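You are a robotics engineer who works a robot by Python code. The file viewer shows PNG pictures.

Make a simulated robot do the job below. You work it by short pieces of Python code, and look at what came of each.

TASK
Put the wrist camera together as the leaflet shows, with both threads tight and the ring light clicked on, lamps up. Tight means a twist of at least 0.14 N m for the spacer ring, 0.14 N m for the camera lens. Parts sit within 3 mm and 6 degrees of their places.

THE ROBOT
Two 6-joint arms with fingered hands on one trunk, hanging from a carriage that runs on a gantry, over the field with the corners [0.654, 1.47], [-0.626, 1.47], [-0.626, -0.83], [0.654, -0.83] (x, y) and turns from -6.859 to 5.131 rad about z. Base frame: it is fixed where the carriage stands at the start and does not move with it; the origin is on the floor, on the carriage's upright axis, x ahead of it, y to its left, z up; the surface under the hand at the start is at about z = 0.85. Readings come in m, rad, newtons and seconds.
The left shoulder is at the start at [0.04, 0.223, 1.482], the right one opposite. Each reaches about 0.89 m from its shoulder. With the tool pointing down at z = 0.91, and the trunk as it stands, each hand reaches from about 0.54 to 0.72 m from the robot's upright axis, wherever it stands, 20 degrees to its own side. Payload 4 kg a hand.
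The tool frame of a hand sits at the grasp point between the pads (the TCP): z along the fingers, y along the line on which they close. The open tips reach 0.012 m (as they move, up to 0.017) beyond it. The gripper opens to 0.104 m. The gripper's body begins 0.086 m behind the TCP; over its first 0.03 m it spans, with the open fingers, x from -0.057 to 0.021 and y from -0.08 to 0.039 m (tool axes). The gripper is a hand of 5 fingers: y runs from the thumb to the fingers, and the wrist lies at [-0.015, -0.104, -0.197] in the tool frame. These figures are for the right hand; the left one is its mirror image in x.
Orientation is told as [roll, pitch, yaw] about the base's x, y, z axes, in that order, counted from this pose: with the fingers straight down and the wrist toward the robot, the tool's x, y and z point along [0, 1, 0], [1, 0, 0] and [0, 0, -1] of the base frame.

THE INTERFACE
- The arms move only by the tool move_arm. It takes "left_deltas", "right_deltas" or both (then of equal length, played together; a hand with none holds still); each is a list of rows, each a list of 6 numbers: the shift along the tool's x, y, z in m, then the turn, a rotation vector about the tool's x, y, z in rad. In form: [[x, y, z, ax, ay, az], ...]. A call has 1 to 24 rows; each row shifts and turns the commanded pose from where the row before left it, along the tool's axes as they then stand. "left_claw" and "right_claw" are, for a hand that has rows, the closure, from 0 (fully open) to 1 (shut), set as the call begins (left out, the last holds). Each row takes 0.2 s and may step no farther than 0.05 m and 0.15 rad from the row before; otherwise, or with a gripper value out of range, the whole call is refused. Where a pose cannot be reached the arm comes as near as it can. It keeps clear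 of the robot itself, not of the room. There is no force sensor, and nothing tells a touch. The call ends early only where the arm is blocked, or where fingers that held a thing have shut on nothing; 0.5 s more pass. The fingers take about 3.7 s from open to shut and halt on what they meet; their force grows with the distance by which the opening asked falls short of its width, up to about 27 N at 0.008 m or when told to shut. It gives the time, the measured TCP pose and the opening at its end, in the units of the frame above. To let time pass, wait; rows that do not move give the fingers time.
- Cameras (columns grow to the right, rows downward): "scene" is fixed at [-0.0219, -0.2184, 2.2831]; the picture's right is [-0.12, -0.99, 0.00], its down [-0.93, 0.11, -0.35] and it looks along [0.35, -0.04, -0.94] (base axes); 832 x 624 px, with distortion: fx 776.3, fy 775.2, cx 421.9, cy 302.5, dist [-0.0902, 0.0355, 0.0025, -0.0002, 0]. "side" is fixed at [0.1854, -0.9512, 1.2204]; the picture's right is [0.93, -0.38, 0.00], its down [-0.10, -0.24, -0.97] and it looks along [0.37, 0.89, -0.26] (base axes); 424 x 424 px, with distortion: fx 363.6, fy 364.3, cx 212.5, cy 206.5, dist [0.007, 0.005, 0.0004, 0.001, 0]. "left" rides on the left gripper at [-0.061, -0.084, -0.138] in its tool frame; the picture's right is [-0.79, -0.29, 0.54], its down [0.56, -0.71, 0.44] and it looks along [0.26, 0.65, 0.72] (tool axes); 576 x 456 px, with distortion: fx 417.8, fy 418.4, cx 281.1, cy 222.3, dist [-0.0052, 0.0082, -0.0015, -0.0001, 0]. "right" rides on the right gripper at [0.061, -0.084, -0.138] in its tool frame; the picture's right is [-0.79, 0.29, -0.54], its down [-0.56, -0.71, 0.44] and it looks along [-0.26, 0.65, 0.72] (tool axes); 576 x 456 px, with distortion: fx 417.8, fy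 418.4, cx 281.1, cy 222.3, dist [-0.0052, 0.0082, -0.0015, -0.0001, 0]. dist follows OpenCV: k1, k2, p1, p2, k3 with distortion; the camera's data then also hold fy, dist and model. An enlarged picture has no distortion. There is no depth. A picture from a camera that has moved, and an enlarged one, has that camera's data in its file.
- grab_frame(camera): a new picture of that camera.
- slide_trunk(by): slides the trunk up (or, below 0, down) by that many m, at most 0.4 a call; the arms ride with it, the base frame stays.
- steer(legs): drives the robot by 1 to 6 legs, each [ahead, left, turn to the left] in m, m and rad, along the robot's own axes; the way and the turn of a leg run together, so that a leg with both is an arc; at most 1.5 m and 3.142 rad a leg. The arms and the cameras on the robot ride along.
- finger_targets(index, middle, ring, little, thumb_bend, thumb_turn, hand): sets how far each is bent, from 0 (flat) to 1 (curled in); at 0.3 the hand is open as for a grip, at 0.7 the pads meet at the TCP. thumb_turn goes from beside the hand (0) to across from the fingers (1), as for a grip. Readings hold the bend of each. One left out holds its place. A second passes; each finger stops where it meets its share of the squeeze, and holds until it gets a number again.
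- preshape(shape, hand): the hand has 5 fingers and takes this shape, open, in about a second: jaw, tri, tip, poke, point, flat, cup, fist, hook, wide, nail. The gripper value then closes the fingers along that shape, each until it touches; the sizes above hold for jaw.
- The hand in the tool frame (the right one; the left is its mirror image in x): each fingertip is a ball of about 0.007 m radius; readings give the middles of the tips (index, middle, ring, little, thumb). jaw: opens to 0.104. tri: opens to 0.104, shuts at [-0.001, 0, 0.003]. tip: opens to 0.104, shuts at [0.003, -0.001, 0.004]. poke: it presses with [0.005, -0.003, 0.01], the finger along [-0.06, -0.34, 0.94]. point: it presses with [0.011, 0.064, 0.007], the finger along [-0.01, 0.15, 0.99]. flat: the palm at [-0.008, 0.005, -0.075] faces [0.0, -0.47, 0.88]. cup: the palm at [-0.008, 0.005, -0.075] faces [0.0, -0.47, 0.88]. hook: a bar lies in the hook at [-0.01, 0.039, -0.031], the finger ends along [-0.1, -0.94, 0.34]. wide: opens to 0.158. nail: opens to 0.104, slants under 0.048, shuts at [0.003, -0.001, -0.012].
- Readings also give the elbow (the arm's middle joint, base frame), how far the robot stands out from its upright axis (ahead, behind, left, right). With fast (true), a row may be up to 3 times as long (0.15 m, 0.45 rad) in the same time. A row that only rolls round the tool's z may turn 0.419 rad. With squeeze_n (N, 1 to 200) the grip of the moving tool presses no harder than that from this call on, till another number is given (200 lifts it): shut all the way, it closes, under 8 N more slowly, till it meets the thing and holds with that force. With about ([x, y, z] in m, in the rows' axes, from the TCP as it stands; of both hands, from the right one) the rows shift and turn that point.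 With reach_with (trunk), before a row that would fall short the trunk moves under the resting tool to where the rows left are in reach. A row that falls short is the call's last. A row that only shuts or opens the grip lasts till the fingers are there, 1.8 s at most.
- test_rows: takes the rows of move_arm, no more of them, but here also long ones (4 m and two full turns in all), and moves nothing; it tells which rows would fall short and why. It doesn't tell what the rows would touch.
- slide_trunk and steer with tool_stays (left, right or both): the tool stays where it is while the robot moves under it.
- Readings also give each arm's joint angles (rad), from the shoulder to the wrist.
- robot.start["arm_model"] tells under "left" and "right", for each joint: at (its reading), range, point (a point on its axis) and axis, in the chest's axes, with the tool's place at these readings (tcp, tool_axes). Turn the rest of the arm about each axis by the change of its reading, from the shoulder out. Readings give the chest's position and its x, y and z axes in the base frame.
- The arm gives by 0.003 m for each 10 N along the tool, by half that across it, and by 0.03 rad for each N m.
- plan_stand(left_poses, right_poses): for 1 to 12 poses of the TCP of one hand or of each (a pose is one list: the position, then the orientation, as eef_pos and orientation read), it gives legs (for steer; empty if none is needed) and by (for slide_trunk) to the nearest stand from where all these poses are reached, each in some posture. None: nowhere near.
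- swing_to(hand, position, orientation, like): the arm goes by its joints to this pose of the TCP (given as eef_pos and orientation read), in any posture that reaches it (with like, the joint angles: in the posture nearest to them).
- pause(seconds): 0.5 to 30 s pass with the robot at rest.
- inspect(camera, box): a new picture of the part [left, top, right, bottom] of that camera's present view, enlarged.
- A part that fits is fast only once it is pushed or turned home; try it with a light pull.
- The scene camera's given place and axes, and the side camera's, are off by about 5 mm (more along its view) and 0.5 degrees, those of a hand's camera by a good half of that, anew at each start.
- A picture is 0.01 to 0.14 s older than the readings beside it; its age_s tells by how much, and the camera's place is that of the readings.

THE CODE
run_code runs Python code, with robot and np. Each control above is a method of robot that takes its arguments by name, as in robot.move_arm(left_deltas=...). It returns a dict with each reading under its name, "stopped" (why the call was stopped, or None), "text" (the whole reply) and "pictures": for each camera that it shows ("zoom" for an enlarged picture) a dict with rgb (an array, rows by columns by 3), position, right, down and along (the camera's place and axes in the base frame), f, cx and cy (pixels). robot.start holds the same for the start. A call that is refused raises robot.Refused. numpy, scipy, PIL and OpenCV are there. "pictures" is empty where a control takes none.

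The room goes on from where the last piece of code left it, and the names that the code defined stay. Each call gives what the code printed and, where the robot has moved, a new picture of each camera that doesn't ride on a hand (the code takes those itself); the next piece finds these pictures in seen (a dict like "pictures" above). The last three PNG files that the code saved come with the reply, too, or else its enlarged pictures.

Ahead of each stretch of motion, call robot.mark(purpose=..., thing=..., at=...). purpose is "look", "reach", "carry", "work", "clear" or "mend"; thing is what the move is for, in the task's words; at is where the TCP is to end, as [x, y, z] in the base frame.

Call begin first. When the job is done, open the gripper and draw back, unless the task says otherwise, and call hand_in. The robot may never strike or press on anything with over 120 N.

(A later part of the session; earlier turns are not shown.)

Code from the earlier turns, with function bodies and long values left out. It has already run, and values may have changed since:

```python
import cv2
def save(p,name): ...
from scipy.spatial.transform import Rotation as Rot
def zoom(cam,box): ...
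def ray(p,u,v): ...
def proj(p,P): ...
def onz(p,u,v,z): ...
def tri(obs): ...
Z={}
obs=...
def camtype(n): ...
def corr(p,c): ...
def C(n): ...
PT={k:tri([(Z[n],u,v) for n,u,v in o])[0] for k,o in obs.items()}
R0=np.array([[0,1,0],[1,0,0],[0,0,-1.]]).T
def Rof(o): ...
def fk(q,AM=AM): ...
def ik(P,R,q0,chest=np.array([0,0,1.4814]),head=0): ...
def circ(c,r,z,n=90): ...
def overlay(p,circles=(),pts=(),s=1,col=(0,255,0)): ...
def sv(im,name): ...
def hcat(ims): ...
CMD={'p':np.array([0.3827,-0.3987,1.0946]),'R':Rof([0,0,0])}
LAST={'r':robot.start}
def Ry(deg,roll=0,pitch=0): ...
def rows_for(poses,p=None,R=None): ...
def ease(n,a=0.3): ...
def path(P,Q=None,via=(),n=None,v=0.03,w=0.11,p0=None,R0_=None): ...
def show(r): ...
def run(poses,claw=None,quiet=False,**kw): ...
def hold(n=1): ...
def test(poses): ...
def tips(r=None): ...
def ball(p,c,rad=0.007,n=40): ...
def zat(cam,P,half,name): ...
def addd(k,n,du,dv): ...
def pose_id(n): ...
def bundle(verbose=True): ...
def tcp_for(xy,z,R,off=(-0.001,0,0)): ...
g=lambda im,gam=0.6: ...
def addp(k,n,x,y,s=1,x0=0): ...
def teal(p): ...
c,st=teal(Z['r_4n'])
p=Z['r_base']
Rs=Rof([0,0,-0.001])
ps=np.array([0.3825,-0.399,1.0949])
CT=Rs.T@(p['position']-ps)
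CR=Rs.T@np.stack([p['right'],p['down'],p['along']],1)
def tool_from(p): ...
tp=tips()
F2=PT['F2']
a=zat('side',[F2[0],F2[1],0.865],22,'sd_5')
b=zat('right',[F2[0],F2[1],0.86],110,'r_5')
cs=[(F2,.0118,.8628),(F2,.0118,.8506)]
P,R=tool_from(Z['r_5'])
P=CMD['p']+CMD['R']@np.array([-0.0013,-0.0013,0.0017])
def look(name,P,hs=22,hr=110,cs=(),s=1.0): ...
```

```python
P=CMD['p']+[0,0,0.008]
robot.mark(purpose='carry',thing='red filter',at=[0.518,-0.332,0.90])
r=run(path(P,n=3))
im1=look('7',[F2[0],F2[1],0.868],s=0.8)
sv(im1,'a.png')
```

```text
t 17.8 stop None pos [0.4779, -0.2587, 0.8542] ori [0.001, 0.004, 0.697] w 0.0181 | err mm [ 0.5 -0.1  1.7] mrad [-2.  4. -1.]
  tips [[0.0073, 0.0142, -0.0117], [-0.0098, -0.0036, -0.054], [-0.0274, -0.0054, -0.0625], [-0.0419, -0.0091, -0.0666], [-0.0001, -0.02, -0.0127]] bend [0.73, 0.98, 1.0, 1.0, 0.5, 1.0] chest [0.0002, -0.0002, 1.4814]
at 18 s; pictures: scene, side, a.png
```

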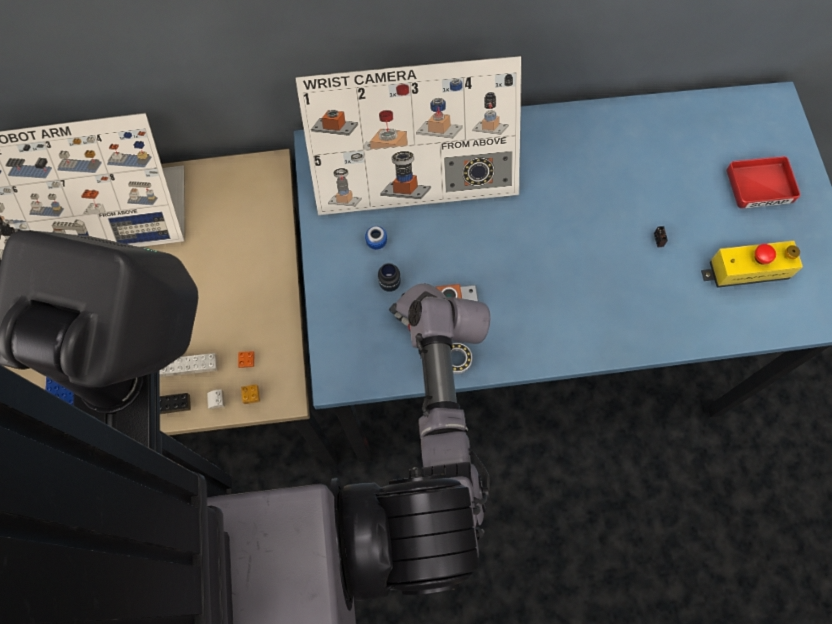

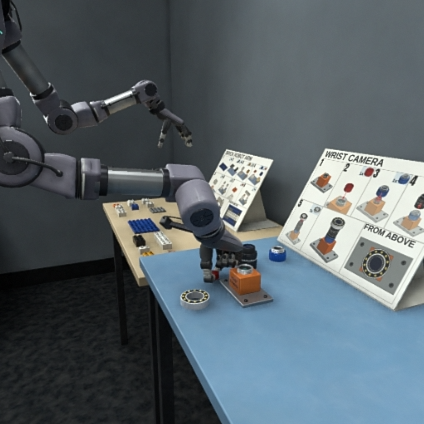

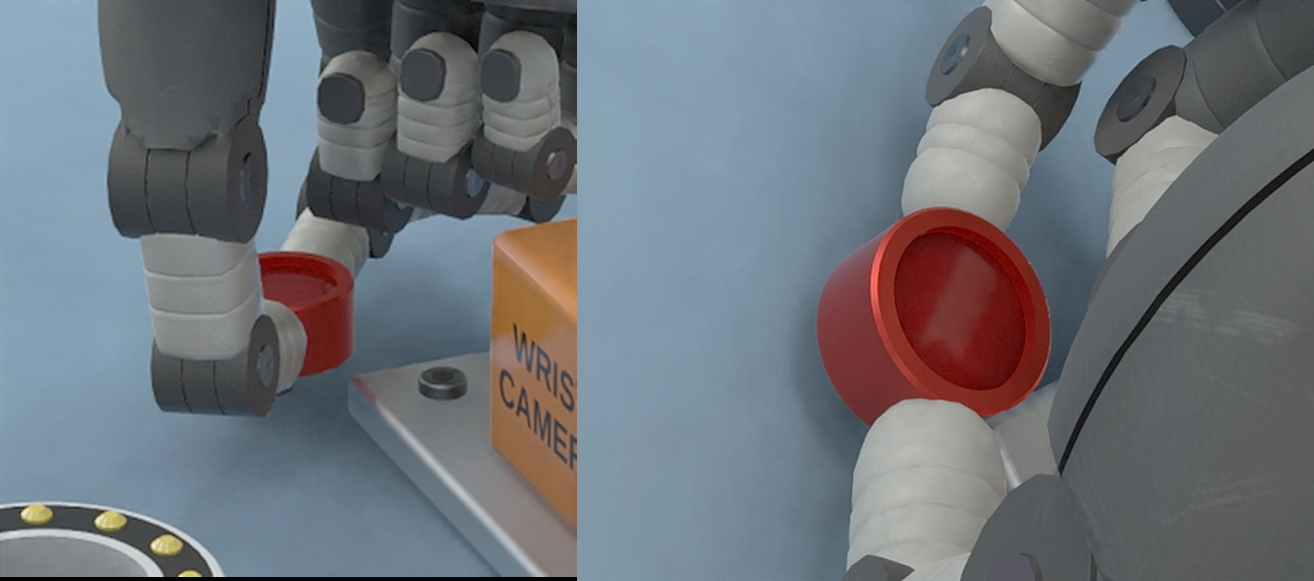

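```python
im2=look('7b',[F2[0],F2[1],0.868],s=0.8)
sv(im2,'a.png')
```

```text
at 18 s; pictures: a.png
```

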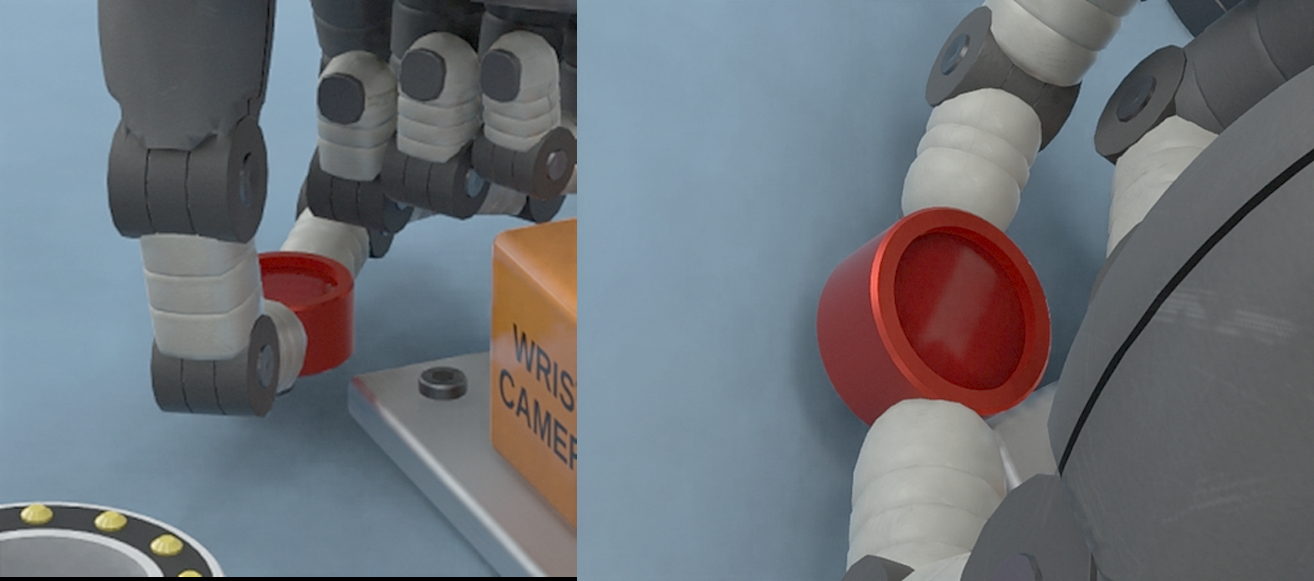

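```python
def warp(src,dst):
    s=dst['f']/src['f'];M=np.array([[s,0,dst['cx']-s*src['cx']],[0,s,dst['cy']-s*src['cy']]])
    return cv2.warpAffine(np.asarray(src['rgb']).astype(np.uint8),M,dst['rgb'].shape[1::-1],flags=cv2.INTER_CUBIC)
def cmp(a,b,s=2):
    A=np.asarray(Z[a]['rgb']).astype(np.uint8);B=warp(Z[b],Z[a])
    A=cv2.resize(A,None,fx=s,fy=s,interpolation=cv2.INTER_CUBIC);B=cv2.resize(B,None,fx=s,fy=s,interpolation=cv2.INTER_CUBIC)
    e=cv2.Canny(cv2.GaussianBlur(g(A),(0,0),1.5),20,50);B=g(B);B[e>0]=(0,255,0);return B
sv(cmp('r_6','r_7b'),'a.png')
```

```text
at 18 s; pictures: a.png
```

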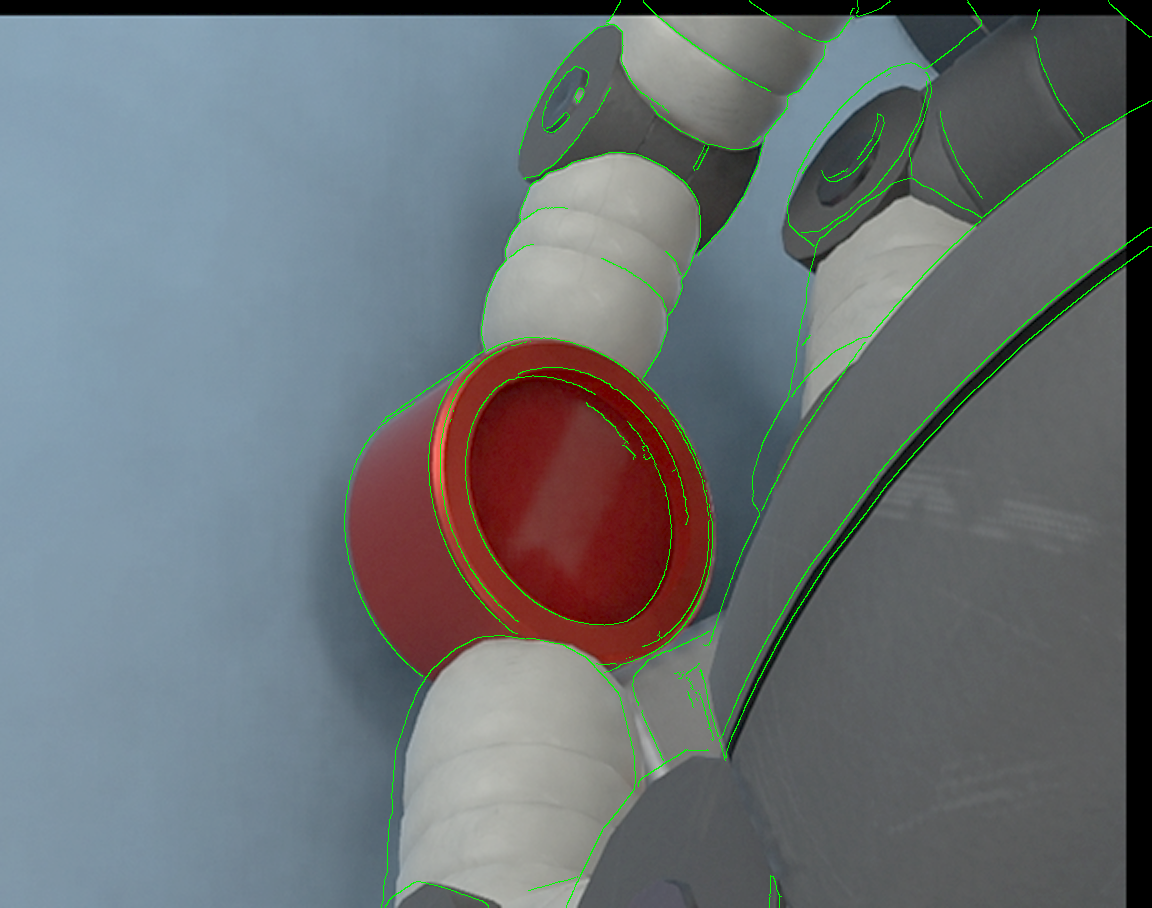

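```python
def arc(P,Q,ztop,n,rad=0.015,rad2=None):
    """up, across, down with rounded corners; the hand turns on the way across"""
    p0=CMD['p'].copy();P=np.array(P,float);A=np.array([p0[0],p0[1],ztop]);B=np.array([P[0],P[1],ztop]);D=np.linalg.norm(B-A);u=(B-A)/D;ez=np.array([0,0,1.])
    r1=min(rad,ztop-p0[2]);r2=min(rad2 or rad,ztop-P[2]);h=min(D/2,2.5*rad);t=np.linspace(0,1,40)[:,None]
    q=lambda a,b,c:(1-t)**2*a+2*t*(1-t)*b+t*t*c
    pts=np.vstack([p0,q(A-r1*ez,A,A+h*u),q(B-h*u,B,B-r2*ez),P])
    L=np.concatenate([[0],np.cumsum(np.linalg.norm(np.diff(pts,axis=0),axis=1)+1e-12)]);rv=Rot.from_matrix(CMD['R'].T@Q).as_rotvec();out=[]
    for s in ease(n,0.2):
        X=np.array([np.interp(s*L[-1],L,pts[:,k]) for k in range(3)]);f=np.clip((X-A)@u/D,0,1)
        out.append((X,CMD['R']@Rot.from_rotvec(rv*f).as_matrix()))
    return out
N=PT['neck'];P=tcp_for(N,0.907,Ry(5),off=(0.0037,-0.0018,0))
ps=arc(P,Ry(5),0.917,22,rad=0.012);print(np.abs(np.array(rows_for(ps))).max(0).round(3))
robot.mark(purpose='carry',thing='red filter',at=[P[0],P[1],0.90])
r=run(ps)
cs=[(N,.0155,N[2]),(N,.0118,0.9131),(N,.0118,0.9253)]
sv(look('8',[N[0],N[1],0.913],hs=20,hr=110,cs=cs,s=1.15),'a.png');sv(cmp('r_7b','r_8',1.5),'b.png')
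```

```text
[0.008 0.002 0.008 0.    0.    0.06 ]
t 22.7 stop None pos [0.518, -0.3342, 0.9081] ori [0.001, -0.002, 0.086] w 0.0181 | err mm [ 0.6 -0.9  1.1] mrad [ 1. -2. -1.]
  tips [[0.0073, 0.0142, -0.0117], [-0.0098, -0.0036, -0.054], [-0.0274, -0.0054, -0.0625], [-0.0419, -0.0091, -0.0666], [0.0007, -0.0197, -0.0129]] bend [0.73, 0.98, 1.0, 1.0, 0.5, 1.0] chest [0.0002, -0.0002, 1.4814]
at 23 s; pictures: scene, side, a.png, b.png
```

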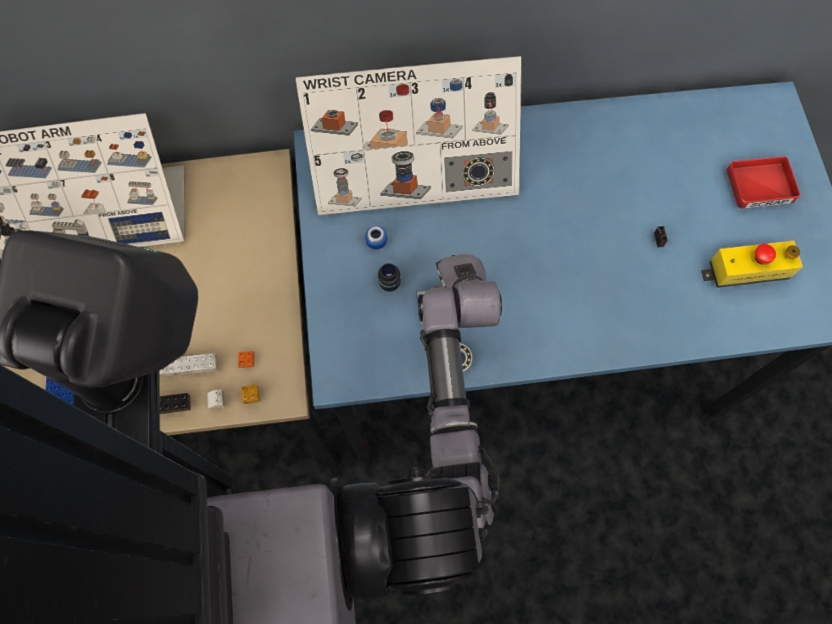

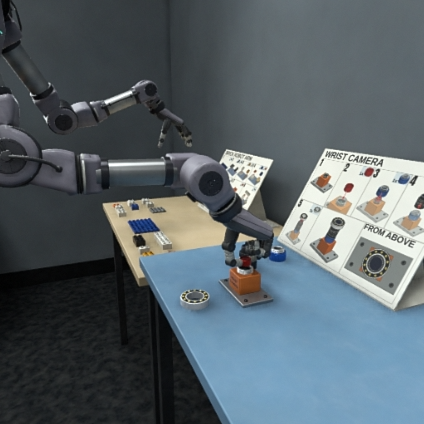

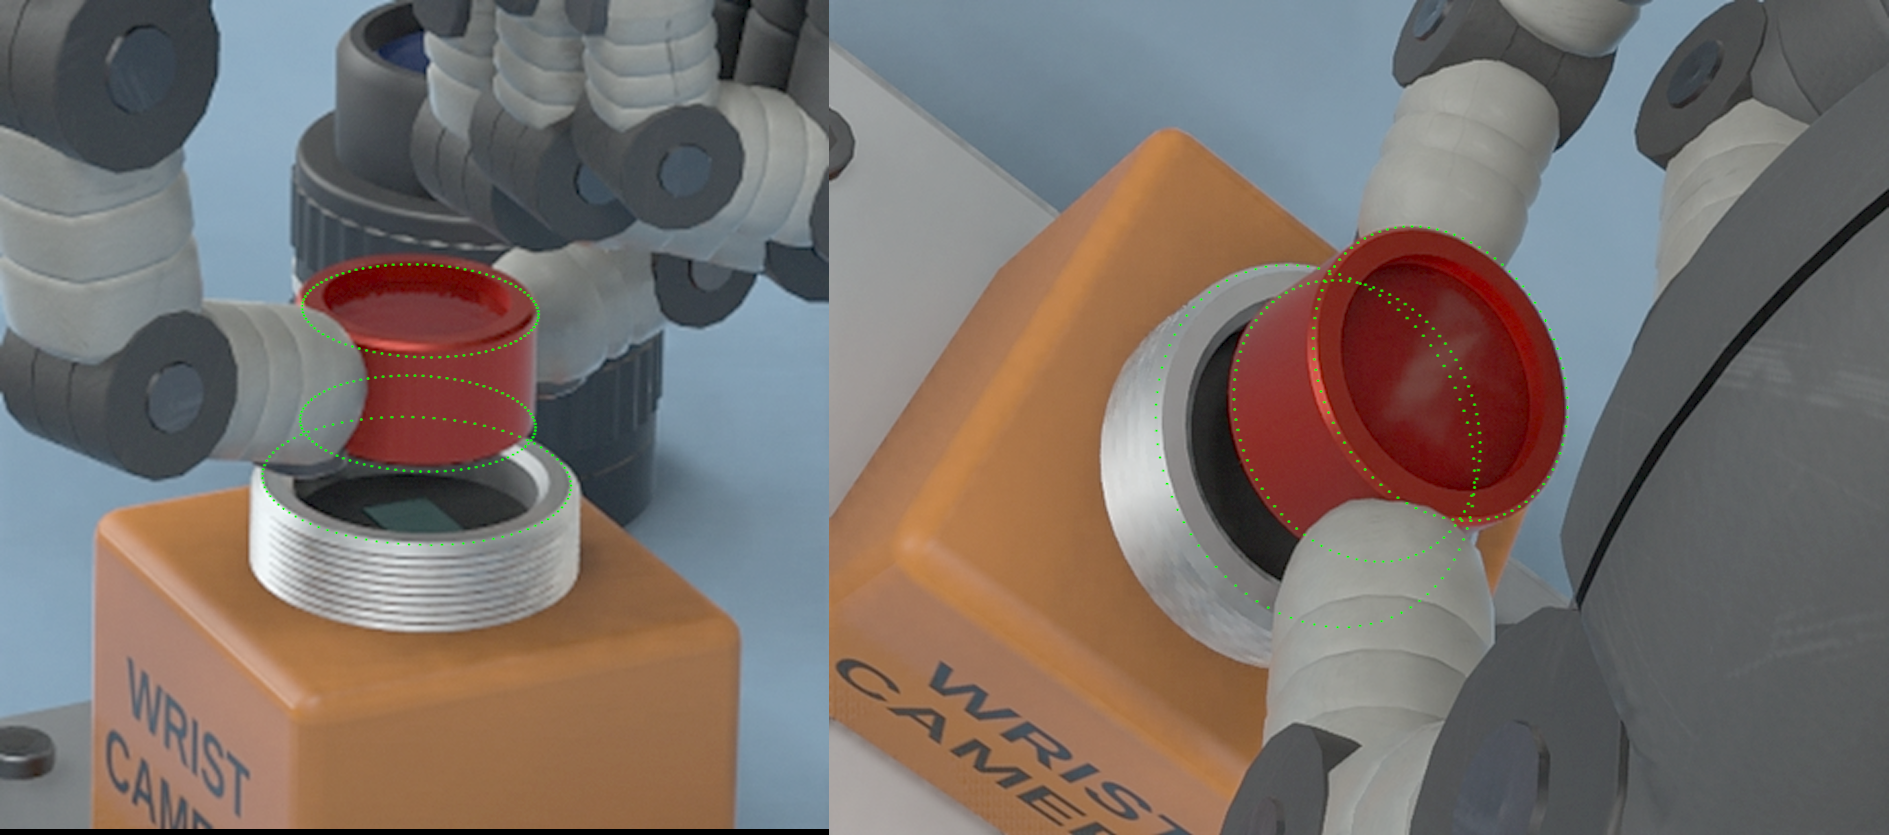

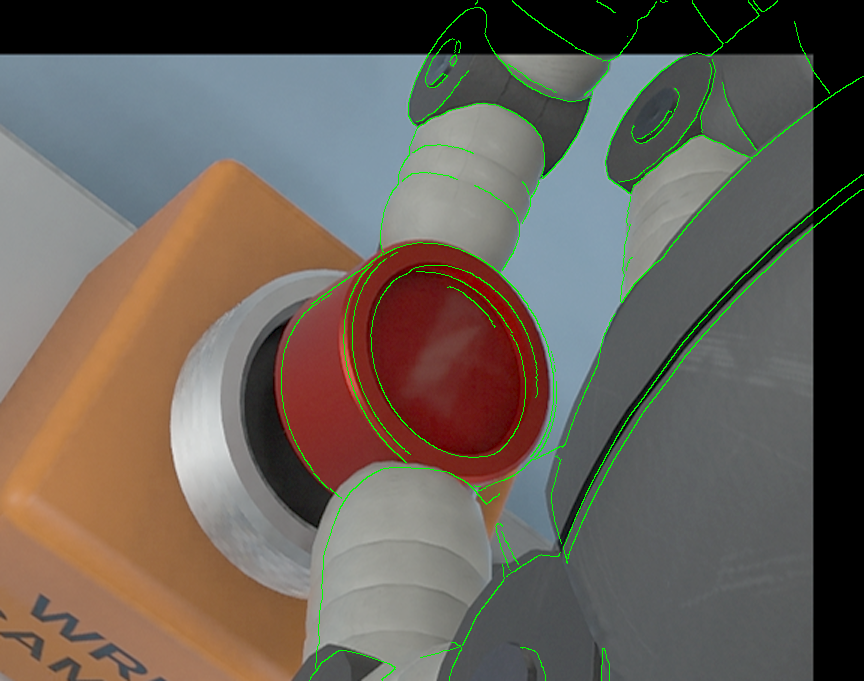

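```python
P=CMD['p']+CMD['R']@np.array([-0.0005,0.0001,0.0080])
robot.mark(purpose='carry',thing='red filter',at=P.tolist())
r=run(path(P,n=5,via=[[P[0],P[1],CMD['p'][2]-0.002]]))
cs=[(N,.0155,N[2]),(N,.0118,0.9057),(N,.0118,0.9179)]
sv(look('9',[N[0],N[1],0.910],hs=20,hr=110,cs=cs,s=1.15),'a.png')
```

```text
t 23.8 stop None pos [0.5176, -0.3357, 0.9014] ori [0.001, -0.003, 0.086] w 0.019 | err mm [ 0.  -1.9  2.4] mrad [ 1. -3. -1.]
  tips [[0.0073, 0.0142, -0.0117], [-0.0098, -0.0036, -0.054], [-0.0274, -0.0054, -0.0625], [-0.0419, -0.0091, -0.0666], [0.0007, -0.0197, -0.0129]] bend [0.73, 0.98, 1.0, 1.0, 0.5, 1.0] chest [0.0004, -0.0004, 1.4815]
at 24 s; pictures: scene, side, a.png
```

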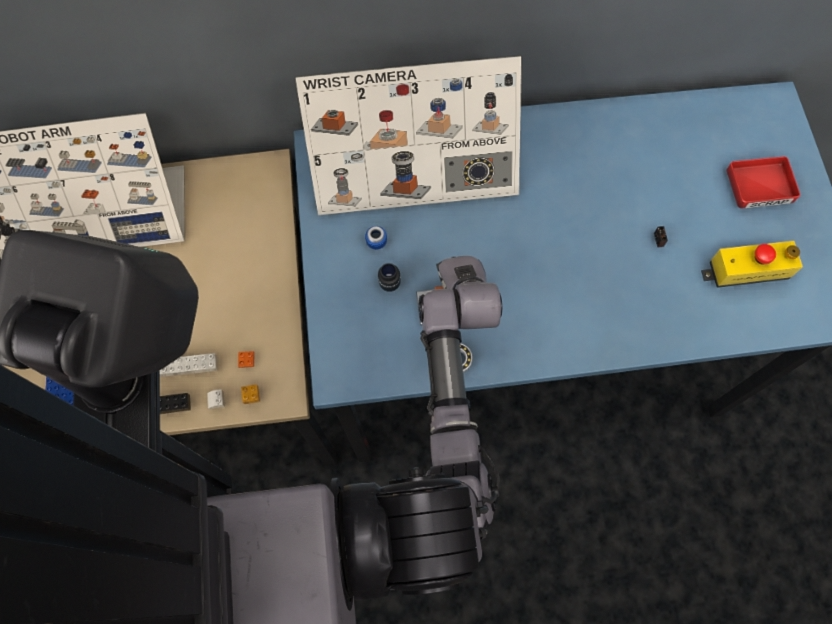

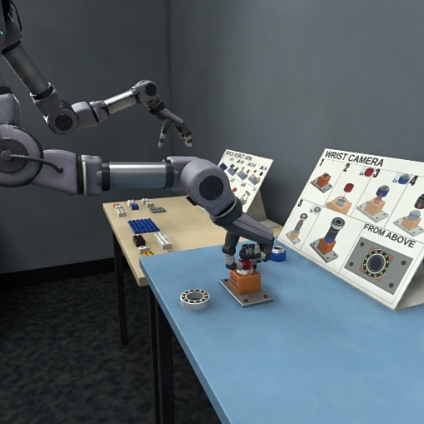

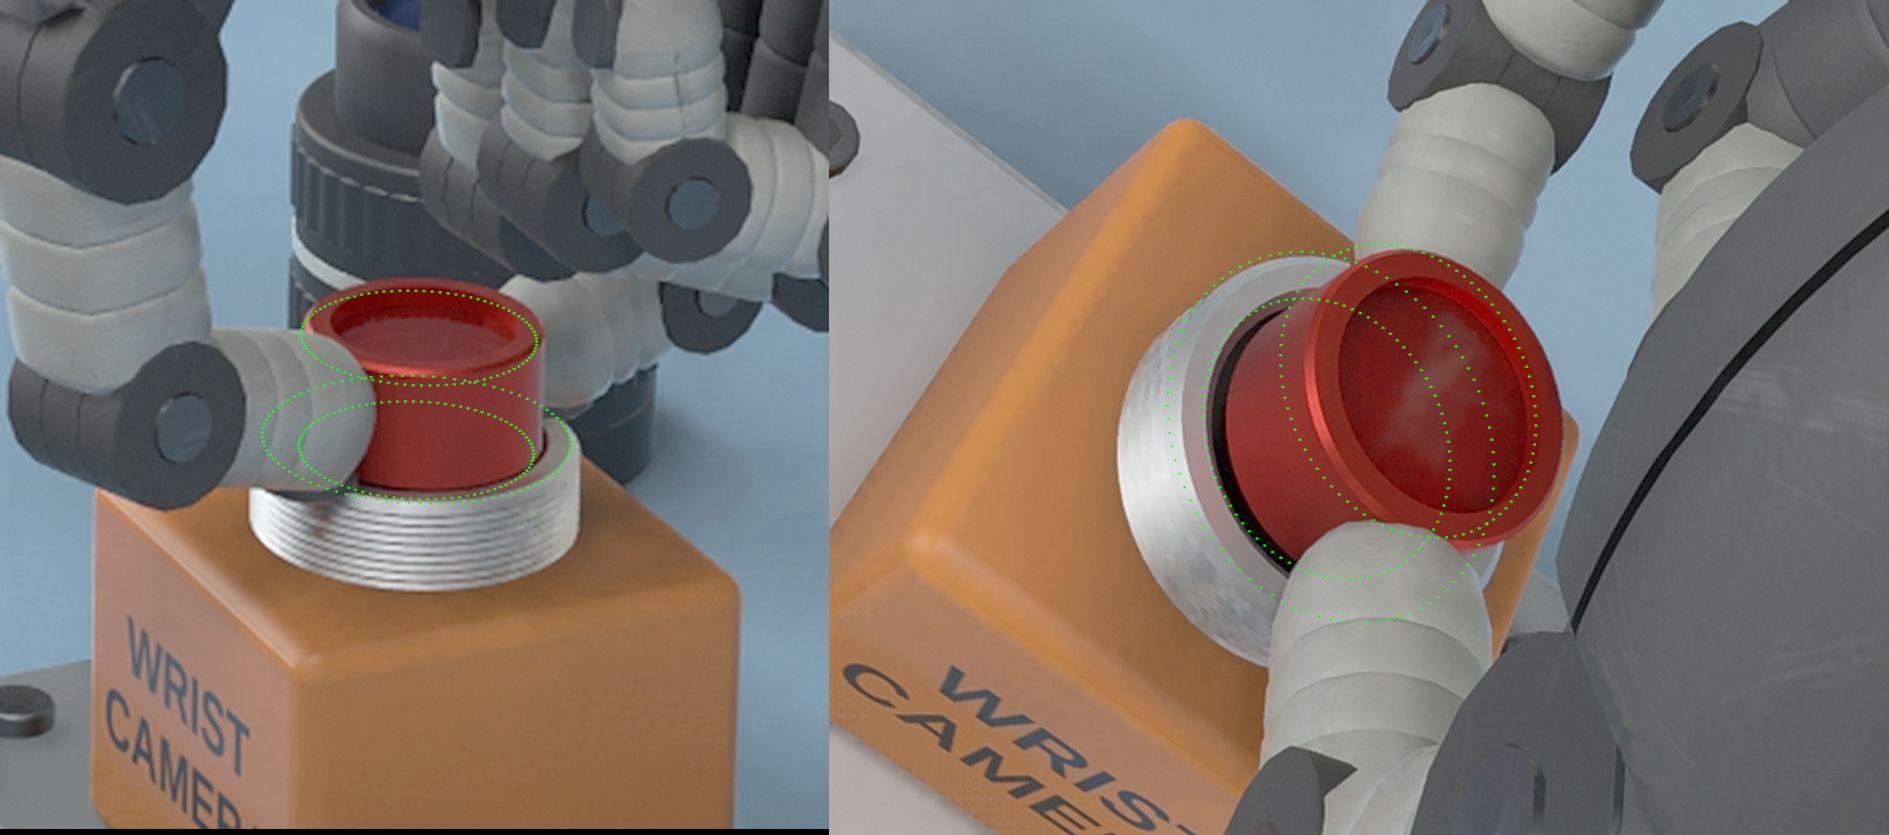

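```python
P=CMD['p']+CMD['R']@np.array([0.0004,-0.0005,-0.0006])
run(path(P,n=2))
robot.mark(purpose='clear',thing='red filter',at=P.tolist())
r=run(hold(1),claw=0.66)
cs=[(N,.0155,N[2]),(N,.0118,0.9142)]
sv(look('10',[N[0],N[1],0.910],hs=20,hr=110,cs=cs,s=1.15),'a.png')
```

```text
t 24.4 stop None pos [0.5189, -0.334, 0.9013] ori [0.001, -0.002, 0.086] w 0.0189 | err mm [ 1.9 -0.6  1.7] mrad [ 1. -2. -1.]
  tips [[0.0073, 0.0142, -0.0117], [-0.0098, -0.0036, -0.054], [-0.0274, -0.0054, -0.0625], [-0.0419, -0.0091, -0.0666], [0.0007, -0.0197, -0.0129]] bend [0.73, 0.98, 1.0, 1.0, 0.5, 1.0] chest [0.0003, -0.0003, 1.4814]
t 25.9 stop None pos [0.517, -0.3326, 0.9007] ori [0.001, -0.002, 0.086] w 0.0371 | err mm [-0.   0.8  1.1] mrad [ 1. -2. -1.]
  tips [[0.0083, 0.0239, -0.0123], [-0.0105, -0.0032, -0.048], [-0.0256, -0.0069, -0.0557], [-0.0425, -0.0101, -0.0624], [0.0008, -0.0263, -0.0134]] bend [0.68, 0.93, 0.95, 0.96, 0.43, 1.0] chest [0.0002, -0.0002, 1.4814]
at 26 s; pictures: scene, side, a.png
```

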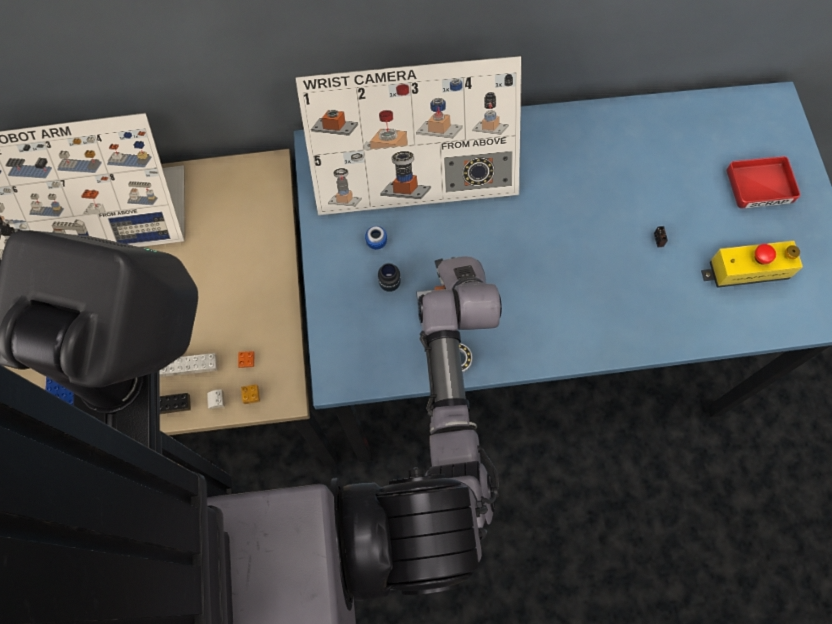

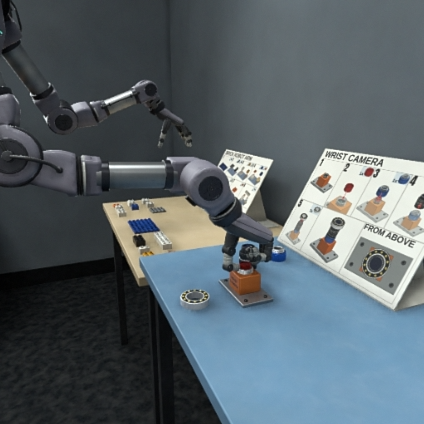

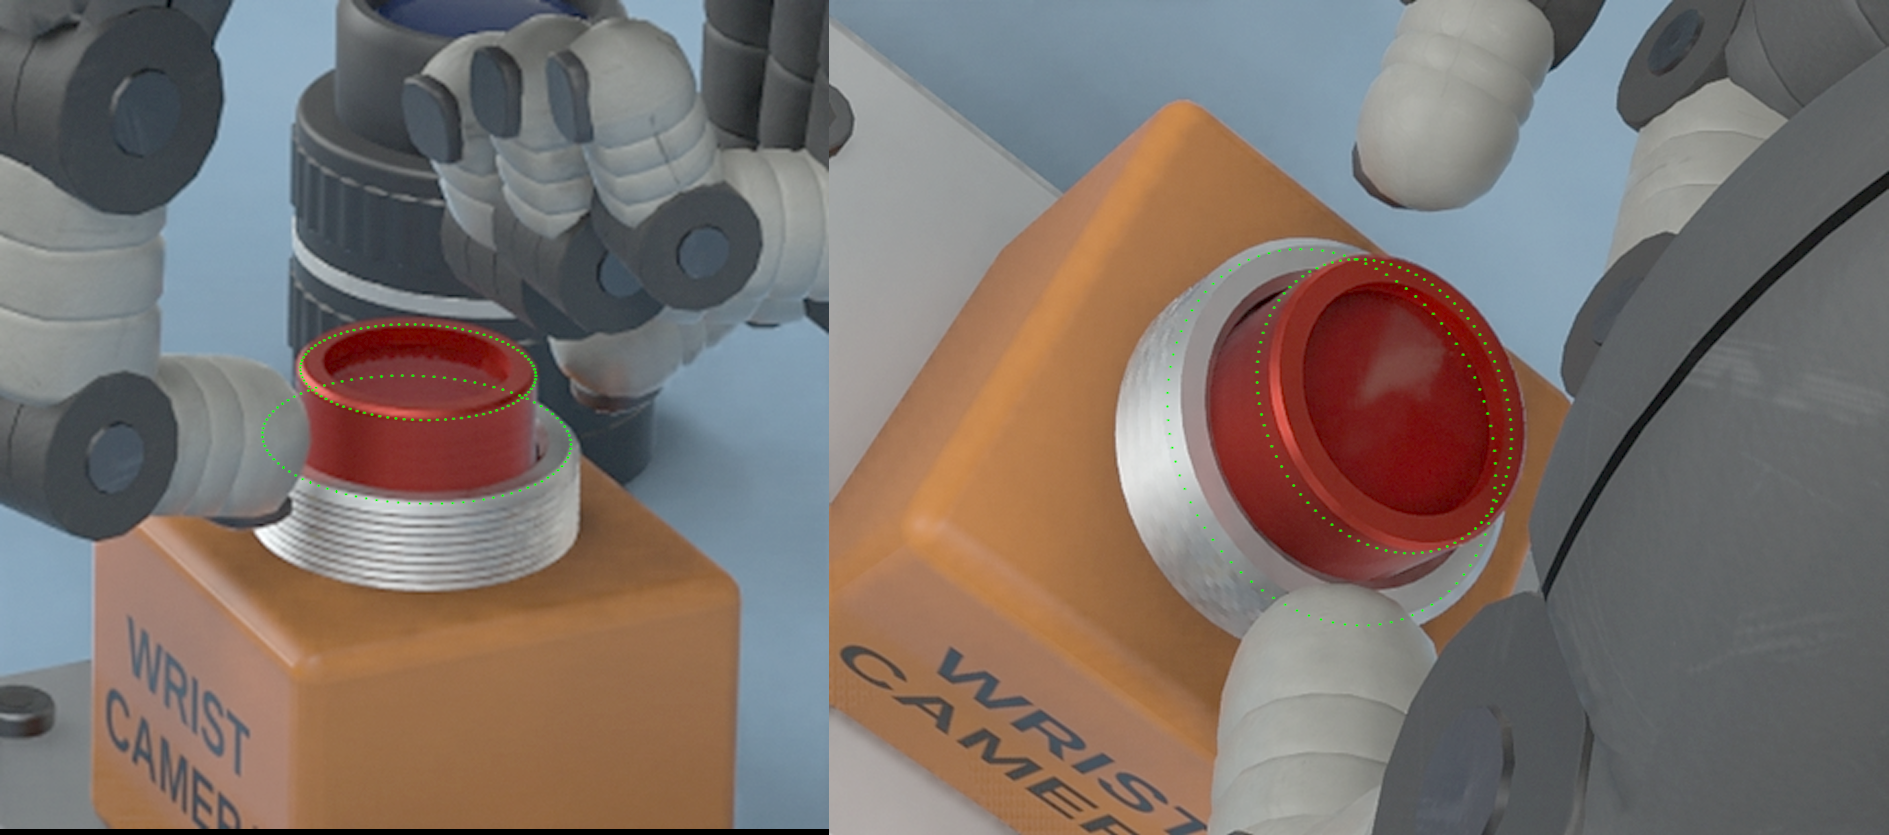

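```python
Z['sc_0']=robot.start['pictures']['scene']
for uv in ((318,214),(520,195),(184,241),(60,252)): print(onz(C('sc_0'),*uv,0.853).round(3))
S=PT['spacer']
for dz in (0,-0.08,-0.10,-0.12):
    ch=np.array([0,0,1.4814+dz]);q0=LAST['r']['right_joint angles']
    print(dz,[(z,y,ik([S[0],S[1],z],Ry(y),q0,ch)[0][3].round(2)) for z,y in ((1.01,-8),(0.864,-8))])
ch=np.array([0,0,1.3814])
for z in (0.915,0.955):
  for sg in (1,-1):
    q=np.array(LAST['r']['right_joint angles'])
    for yaw in range(0,181*sg,30*sg):
        q,e=ik([N[0],N[1],z],Ry(yaw),q,ch)
        print(z,yaw,q.round(2),round(e,4),(fk(q)[2][3]+ch).round(2))
        if e>0.005:break
```

```text
[ 0.749 -0.089  0.853]
[ 0.742 -0.512  0.853]
[0.722 0.191 0.853]
[0.731 0.452 0.853]
0 [(1.01, -8, np.float64(1.0)), (0.864, -8, np.float64(0.05))]
-0.08 [(1.01, -8, np.float64(1.21)), (0.864, -8, np.float64(0.7))]
-0.1 [(1.01, -8, np.float64(1.25)), (0.864, -8, np.float64(0.81))]
-0.12 [(1.01, -8, np.float64(1.28)), (0.864, -8, np.float64(0.9))]
0.915 0 [ 0.1   0.19  0.    1.77  0.17 -1.22  0.04] 0.0 [ 0.1  -0.29  1.05]
0.915 30 [ 0.16  0.35  0.    1.72  0.65 -1.29 -0.47] 0.0 [ 0.12 -0.34  1.07]
0.915 60 [ 0.3   0.4   0.    1.54  0.95 -1.5  -1.  ] 0.0 [ 0.16 -0.36  1.09]
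0.915 90 [ 0.5   0.35  0.    1.26  0.98 -1.8  -1.53] 0.0 [ 0.22 -0.34  1.11]
0.915 120 [ 0.72  0.25  0.    0.89  0.74 -2.01 -2.1 ] 0.0051 [ 0.28 -0.31  1.15]
0.915 0 [ 0.1   0.19  0.    1.77  0.17 -1.22  0.04] 0.0 [ 0.1  -0.29  1.05]
0.915 -30 [ 0.13  0.02  0.    1.69 -0.3  -1.26  0.54] 0.0 [ 0.12 -0.23  1.04]
0.915 -60 [ 0.23 -0.08  0.    1.52 -0.63 -1.42  1.04] 0.0 [ 0.15 -0.2   1.05]
0.915 -90 [ 0.37 -0.1   0.    1.3  -0.75 -1.67  1.53] 0.0 [ 0.19 -0.19  1.07]
0.915 -120 [ 0.55 -0.08  0.    1.04 -0.64 -1.91  2.03] 0.0 [ 0.24 -0.19  1.1 ]
0.915 -150 [ 0.77 -0.03  0.    0.66 -0.36 -2.01  2.59] 0.0104 [ 0.3  -0.21  1.16]
0.955 0 [ 0.13  0.21  0.    1.87  0.19 -1.34  0.06] 0.0 [ 0.11 -0.3   1.05]
0.955 30 [ 0.17  0.39  0.    1.81  0.67 -1.37 -0.4 ] 0.0 [ 0.13 -0.35  1.07]
0.955 60 [ 0.31  0.44  0.    1.64  0.99 -1.57 -0.91] 0.0 [ 0.16 -0.37  1.09]
0.955 90 [ 0.51  0.38  0.    1.38  1.03 -1.88 -1.43] 0.0 [ 0.22 -0.35  1.12]
0.955 120 [ 0.67  0.29  0.    1.07  0.85 -2.01 -1.99] 0.032 [ 0.27 -0.32  1.14]
0.955 0 [ 0.13  0.21  0.    1.87  0.19 -1.34  0.06] 0.0 [ 0.11 -0.3   1.05]
0.955 -30 [ 0.16  0.03  0.    1.79 -0.29 -1.39  0.5 ] 0.0 [ 0.13 -0.23  1.05]
0.955 -60 [ 0.26 -0.08  0.    1.62 -0.63 -1.52  0.97] 0.0 [ 0.16 -0.19  1.06]
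0.955 -90 [ 0.4  -0.11  0.    1.39 -0.76 -1.76  1.45] 0.0 [ 0.2  -0.19  1.08]
0.955 -120 [ 0.56 -0.09  0.    1.14 -0.67 -2.01  1.96] 0.0 [ 0.25 -0.19  1.11]
0.955 -150 [ 0.95 -0.02  0.    0.4  -0.34 -2.01  2.61] 0.032 [ 0.34 -0.21  1.21]
at 26 s; pictures: none, as the robot has not moved
```

```python
P=tcp_for(S,0.997,Ry(-10))
robot.mark(purpose='reach',thing='spacer ring',at=[P[0],P[1],0.865])
p0=CMD['p']
r=run(path(P,Ry(-10),via=[[p0[0],p0[1],0.96],[p0[0],p0[1],1.0]],n=12),claw=0.3)
r=robot.preshape(shape='tri',hand='right');LAST['r']=r
r=robot.slide_trunk(by=-0.08);CMD['p']=CMD['p']+[0,0,-0.08];LAST['r']=r;show(r)
tp=tips();TIP11=tp.copy()
cs=[(S,.0155,S[2]),(S,.021,S[2]-.0085),(S,.0212,.8506)]
a=zat('side',[S[0],S[1],0.89],38,'sd_11');b=zat('right',[S[0],S[1],0.87],85,'r_11')
Z['r_11w']=robot.grab_frame(camera='right')['pictures']['right']
sv(g(hcat([overlay(a,cs+[ball(a,t) for t in tp[[0,1,4]]],s=2),overlay(b,cs,s=1.8)])),'a.png');save(Z['r_11w'],'b.png')
```

```text
t 28.6 stop None pos [0.6776, -0.2028, 0.9989] ori [0.0, 0.002, -0.173] w 0.0721 | err mm [ 1.5 -0.2  1.9] mrad [0. 2. 2.]
  tips [[0.0093, 0.0421, 0.0037], [-0.0105, -0.0032, -0.048], [-0.0256, -0.0069, -0.0557], [-0.0425, -0.0101, -0.0624], [-0.0005, -0.0439, 0.0029]] bend [0.43, 0.93, 0.95, 0.96, 0.42, 0.99] chest [0.0002, -0.0002, 1.4814]
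t 31.2 stop None pos [0.6775, -0.2025, 0.9189] ori [0.0, 0.0, -0.173] w 0.0952 | err mm [1.4 0.1 1.9] mrad [-0.  0.  2.]
  tips [[0.0105, 0.058, 0.0033], [-0.0101, 0.0586, 0.0033], [-0.0256, -0.0069, -0.0557], [-0.0425, -0.0101, -0.0624], [-0.0002, -0.059, 0.0013]] bend [0.31, 0.3, 0.95, 0.96, 0.35, 0.98] chest [0.0008, 0.0001, 1.4013]
at 32 s; pictures: scene, side, a.png, b.png
```

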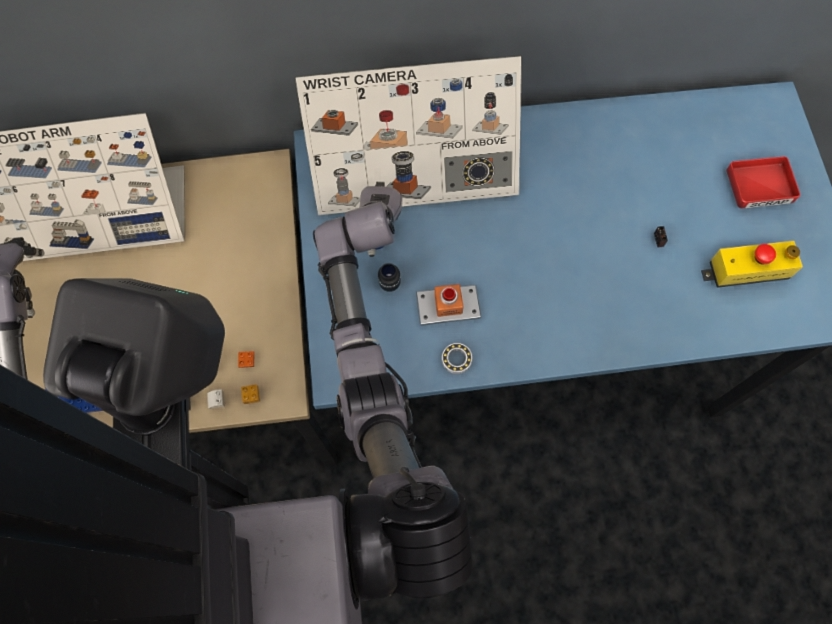

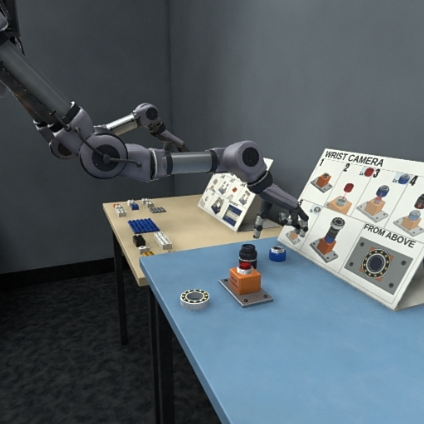

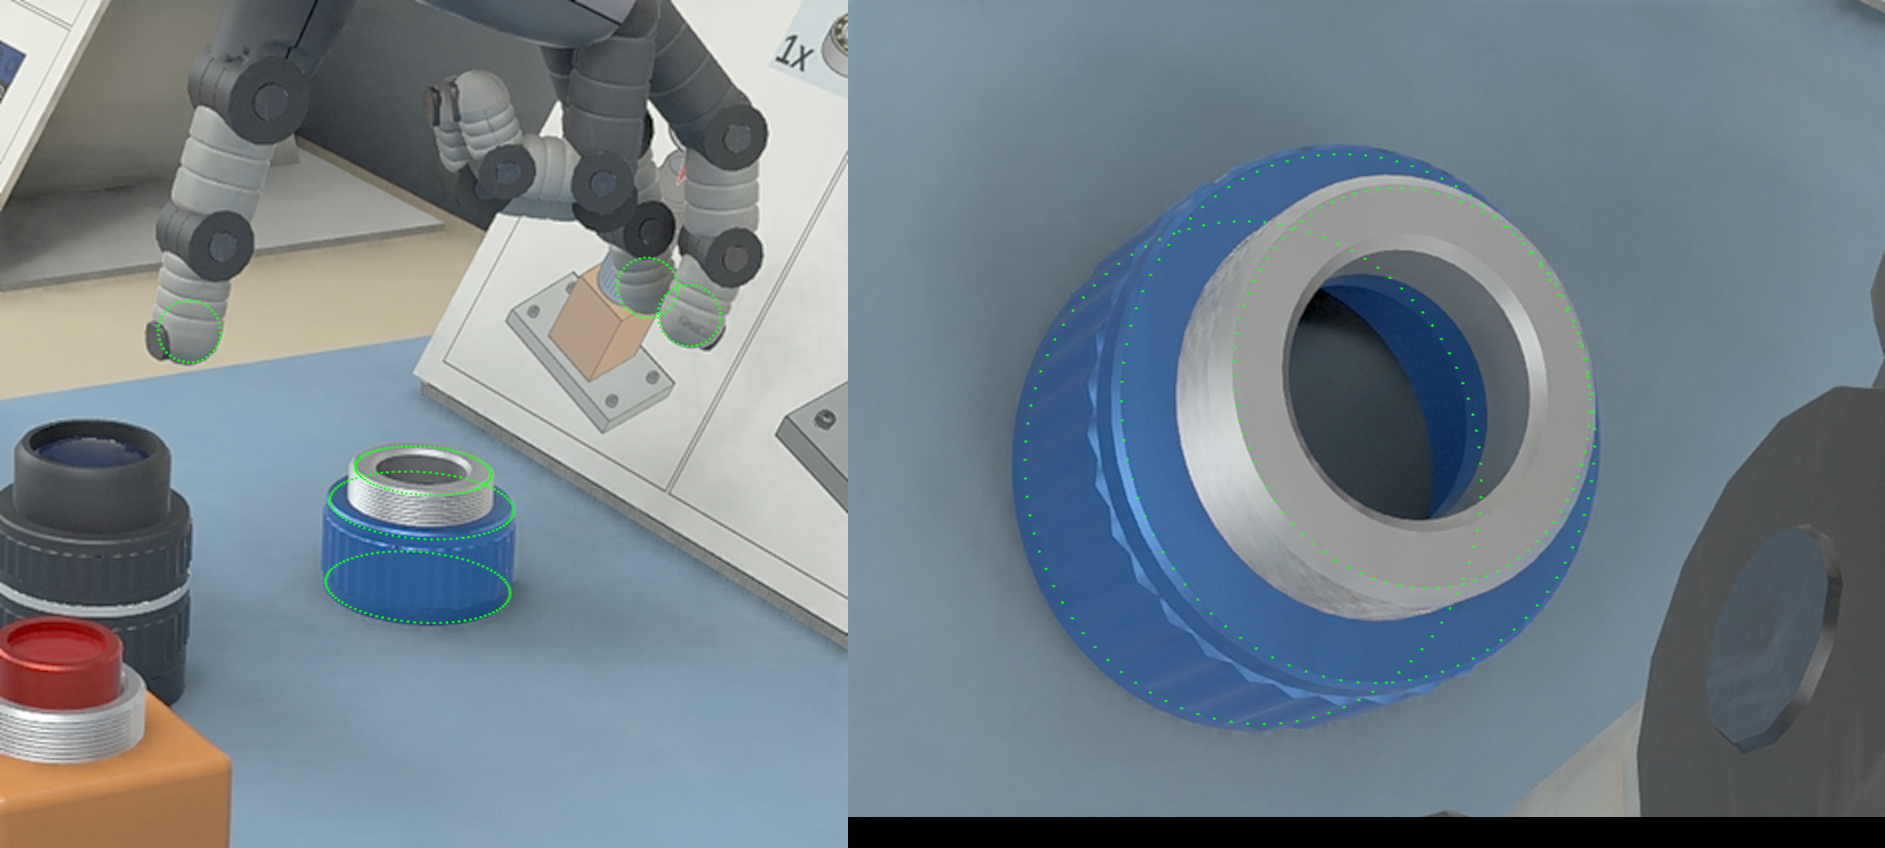

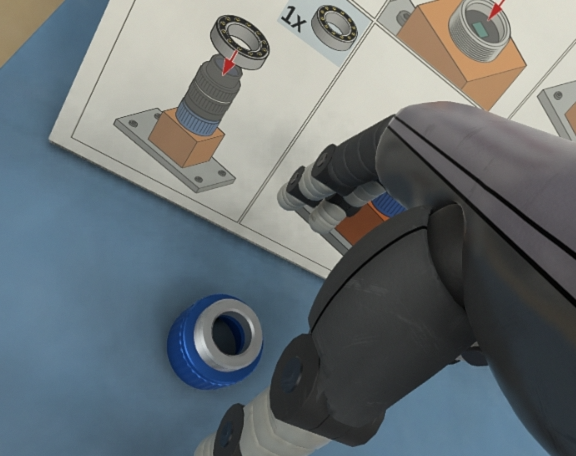

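```python
P=tcp_for([0.6746,-0.2035],0.8642,Ry(-10),off=(-0.0005,0,0))
robot.mark(purpose='reach',thing='spacer ring',at=P.tolist())
r=run(path(P,n=9),claw=0.46,squeeze_n=8)
r=run(hold(1),claw=1.0,squeeze_n=5)
sv(look('12',[S[0],S[1],0.868],hs=22,hr=110,cs=cs,s=1.1),'a.png')
```

```text
t 34.7 stop None pos [0.6745, -0.203, 0.8676] ori [0.002, 0.002, -0.173] w 0.0561 | err mm [-0.2  0.   3.4] mrad [2. 2. 2.]
  tips [[0.0092, 0.0357, 0.004], [-0.0097, 0.0351, 0.0042], [-0.0256, -0.0069, -0.0557], [-0.0425, -0.0101, -0.0624], [-0.0001, -0.0359, 0.0028]] bend [0.48, 0.48, 0.95, 0.96, 0.49, 1.0] chest [0.0006, 0.0001, 1.4013]
t 36.4 stop None pos [0.6746, -0.2031, 0.8677] ori [0.0, 0.002, -0.173] w 0.0373 | err mm [-0.1 -0.1  3.5] mrad [0. 2. 2.]
  tips [[0.008, 0.0254, 0.0041], [-0.0101, 0.0243, 0.004], [-0.0259, -0.0069, -0.0612], [-0.0422, -0.0099, -0.0661], [0.0002, -0.028, 0.0024]] bend [0.56, 0.57, 0.99, 0.99, 0.55, 1.0] chest [0.0006, 0.0001, 1.4013]
at 36 s; pictures: scene, side, a.png
```

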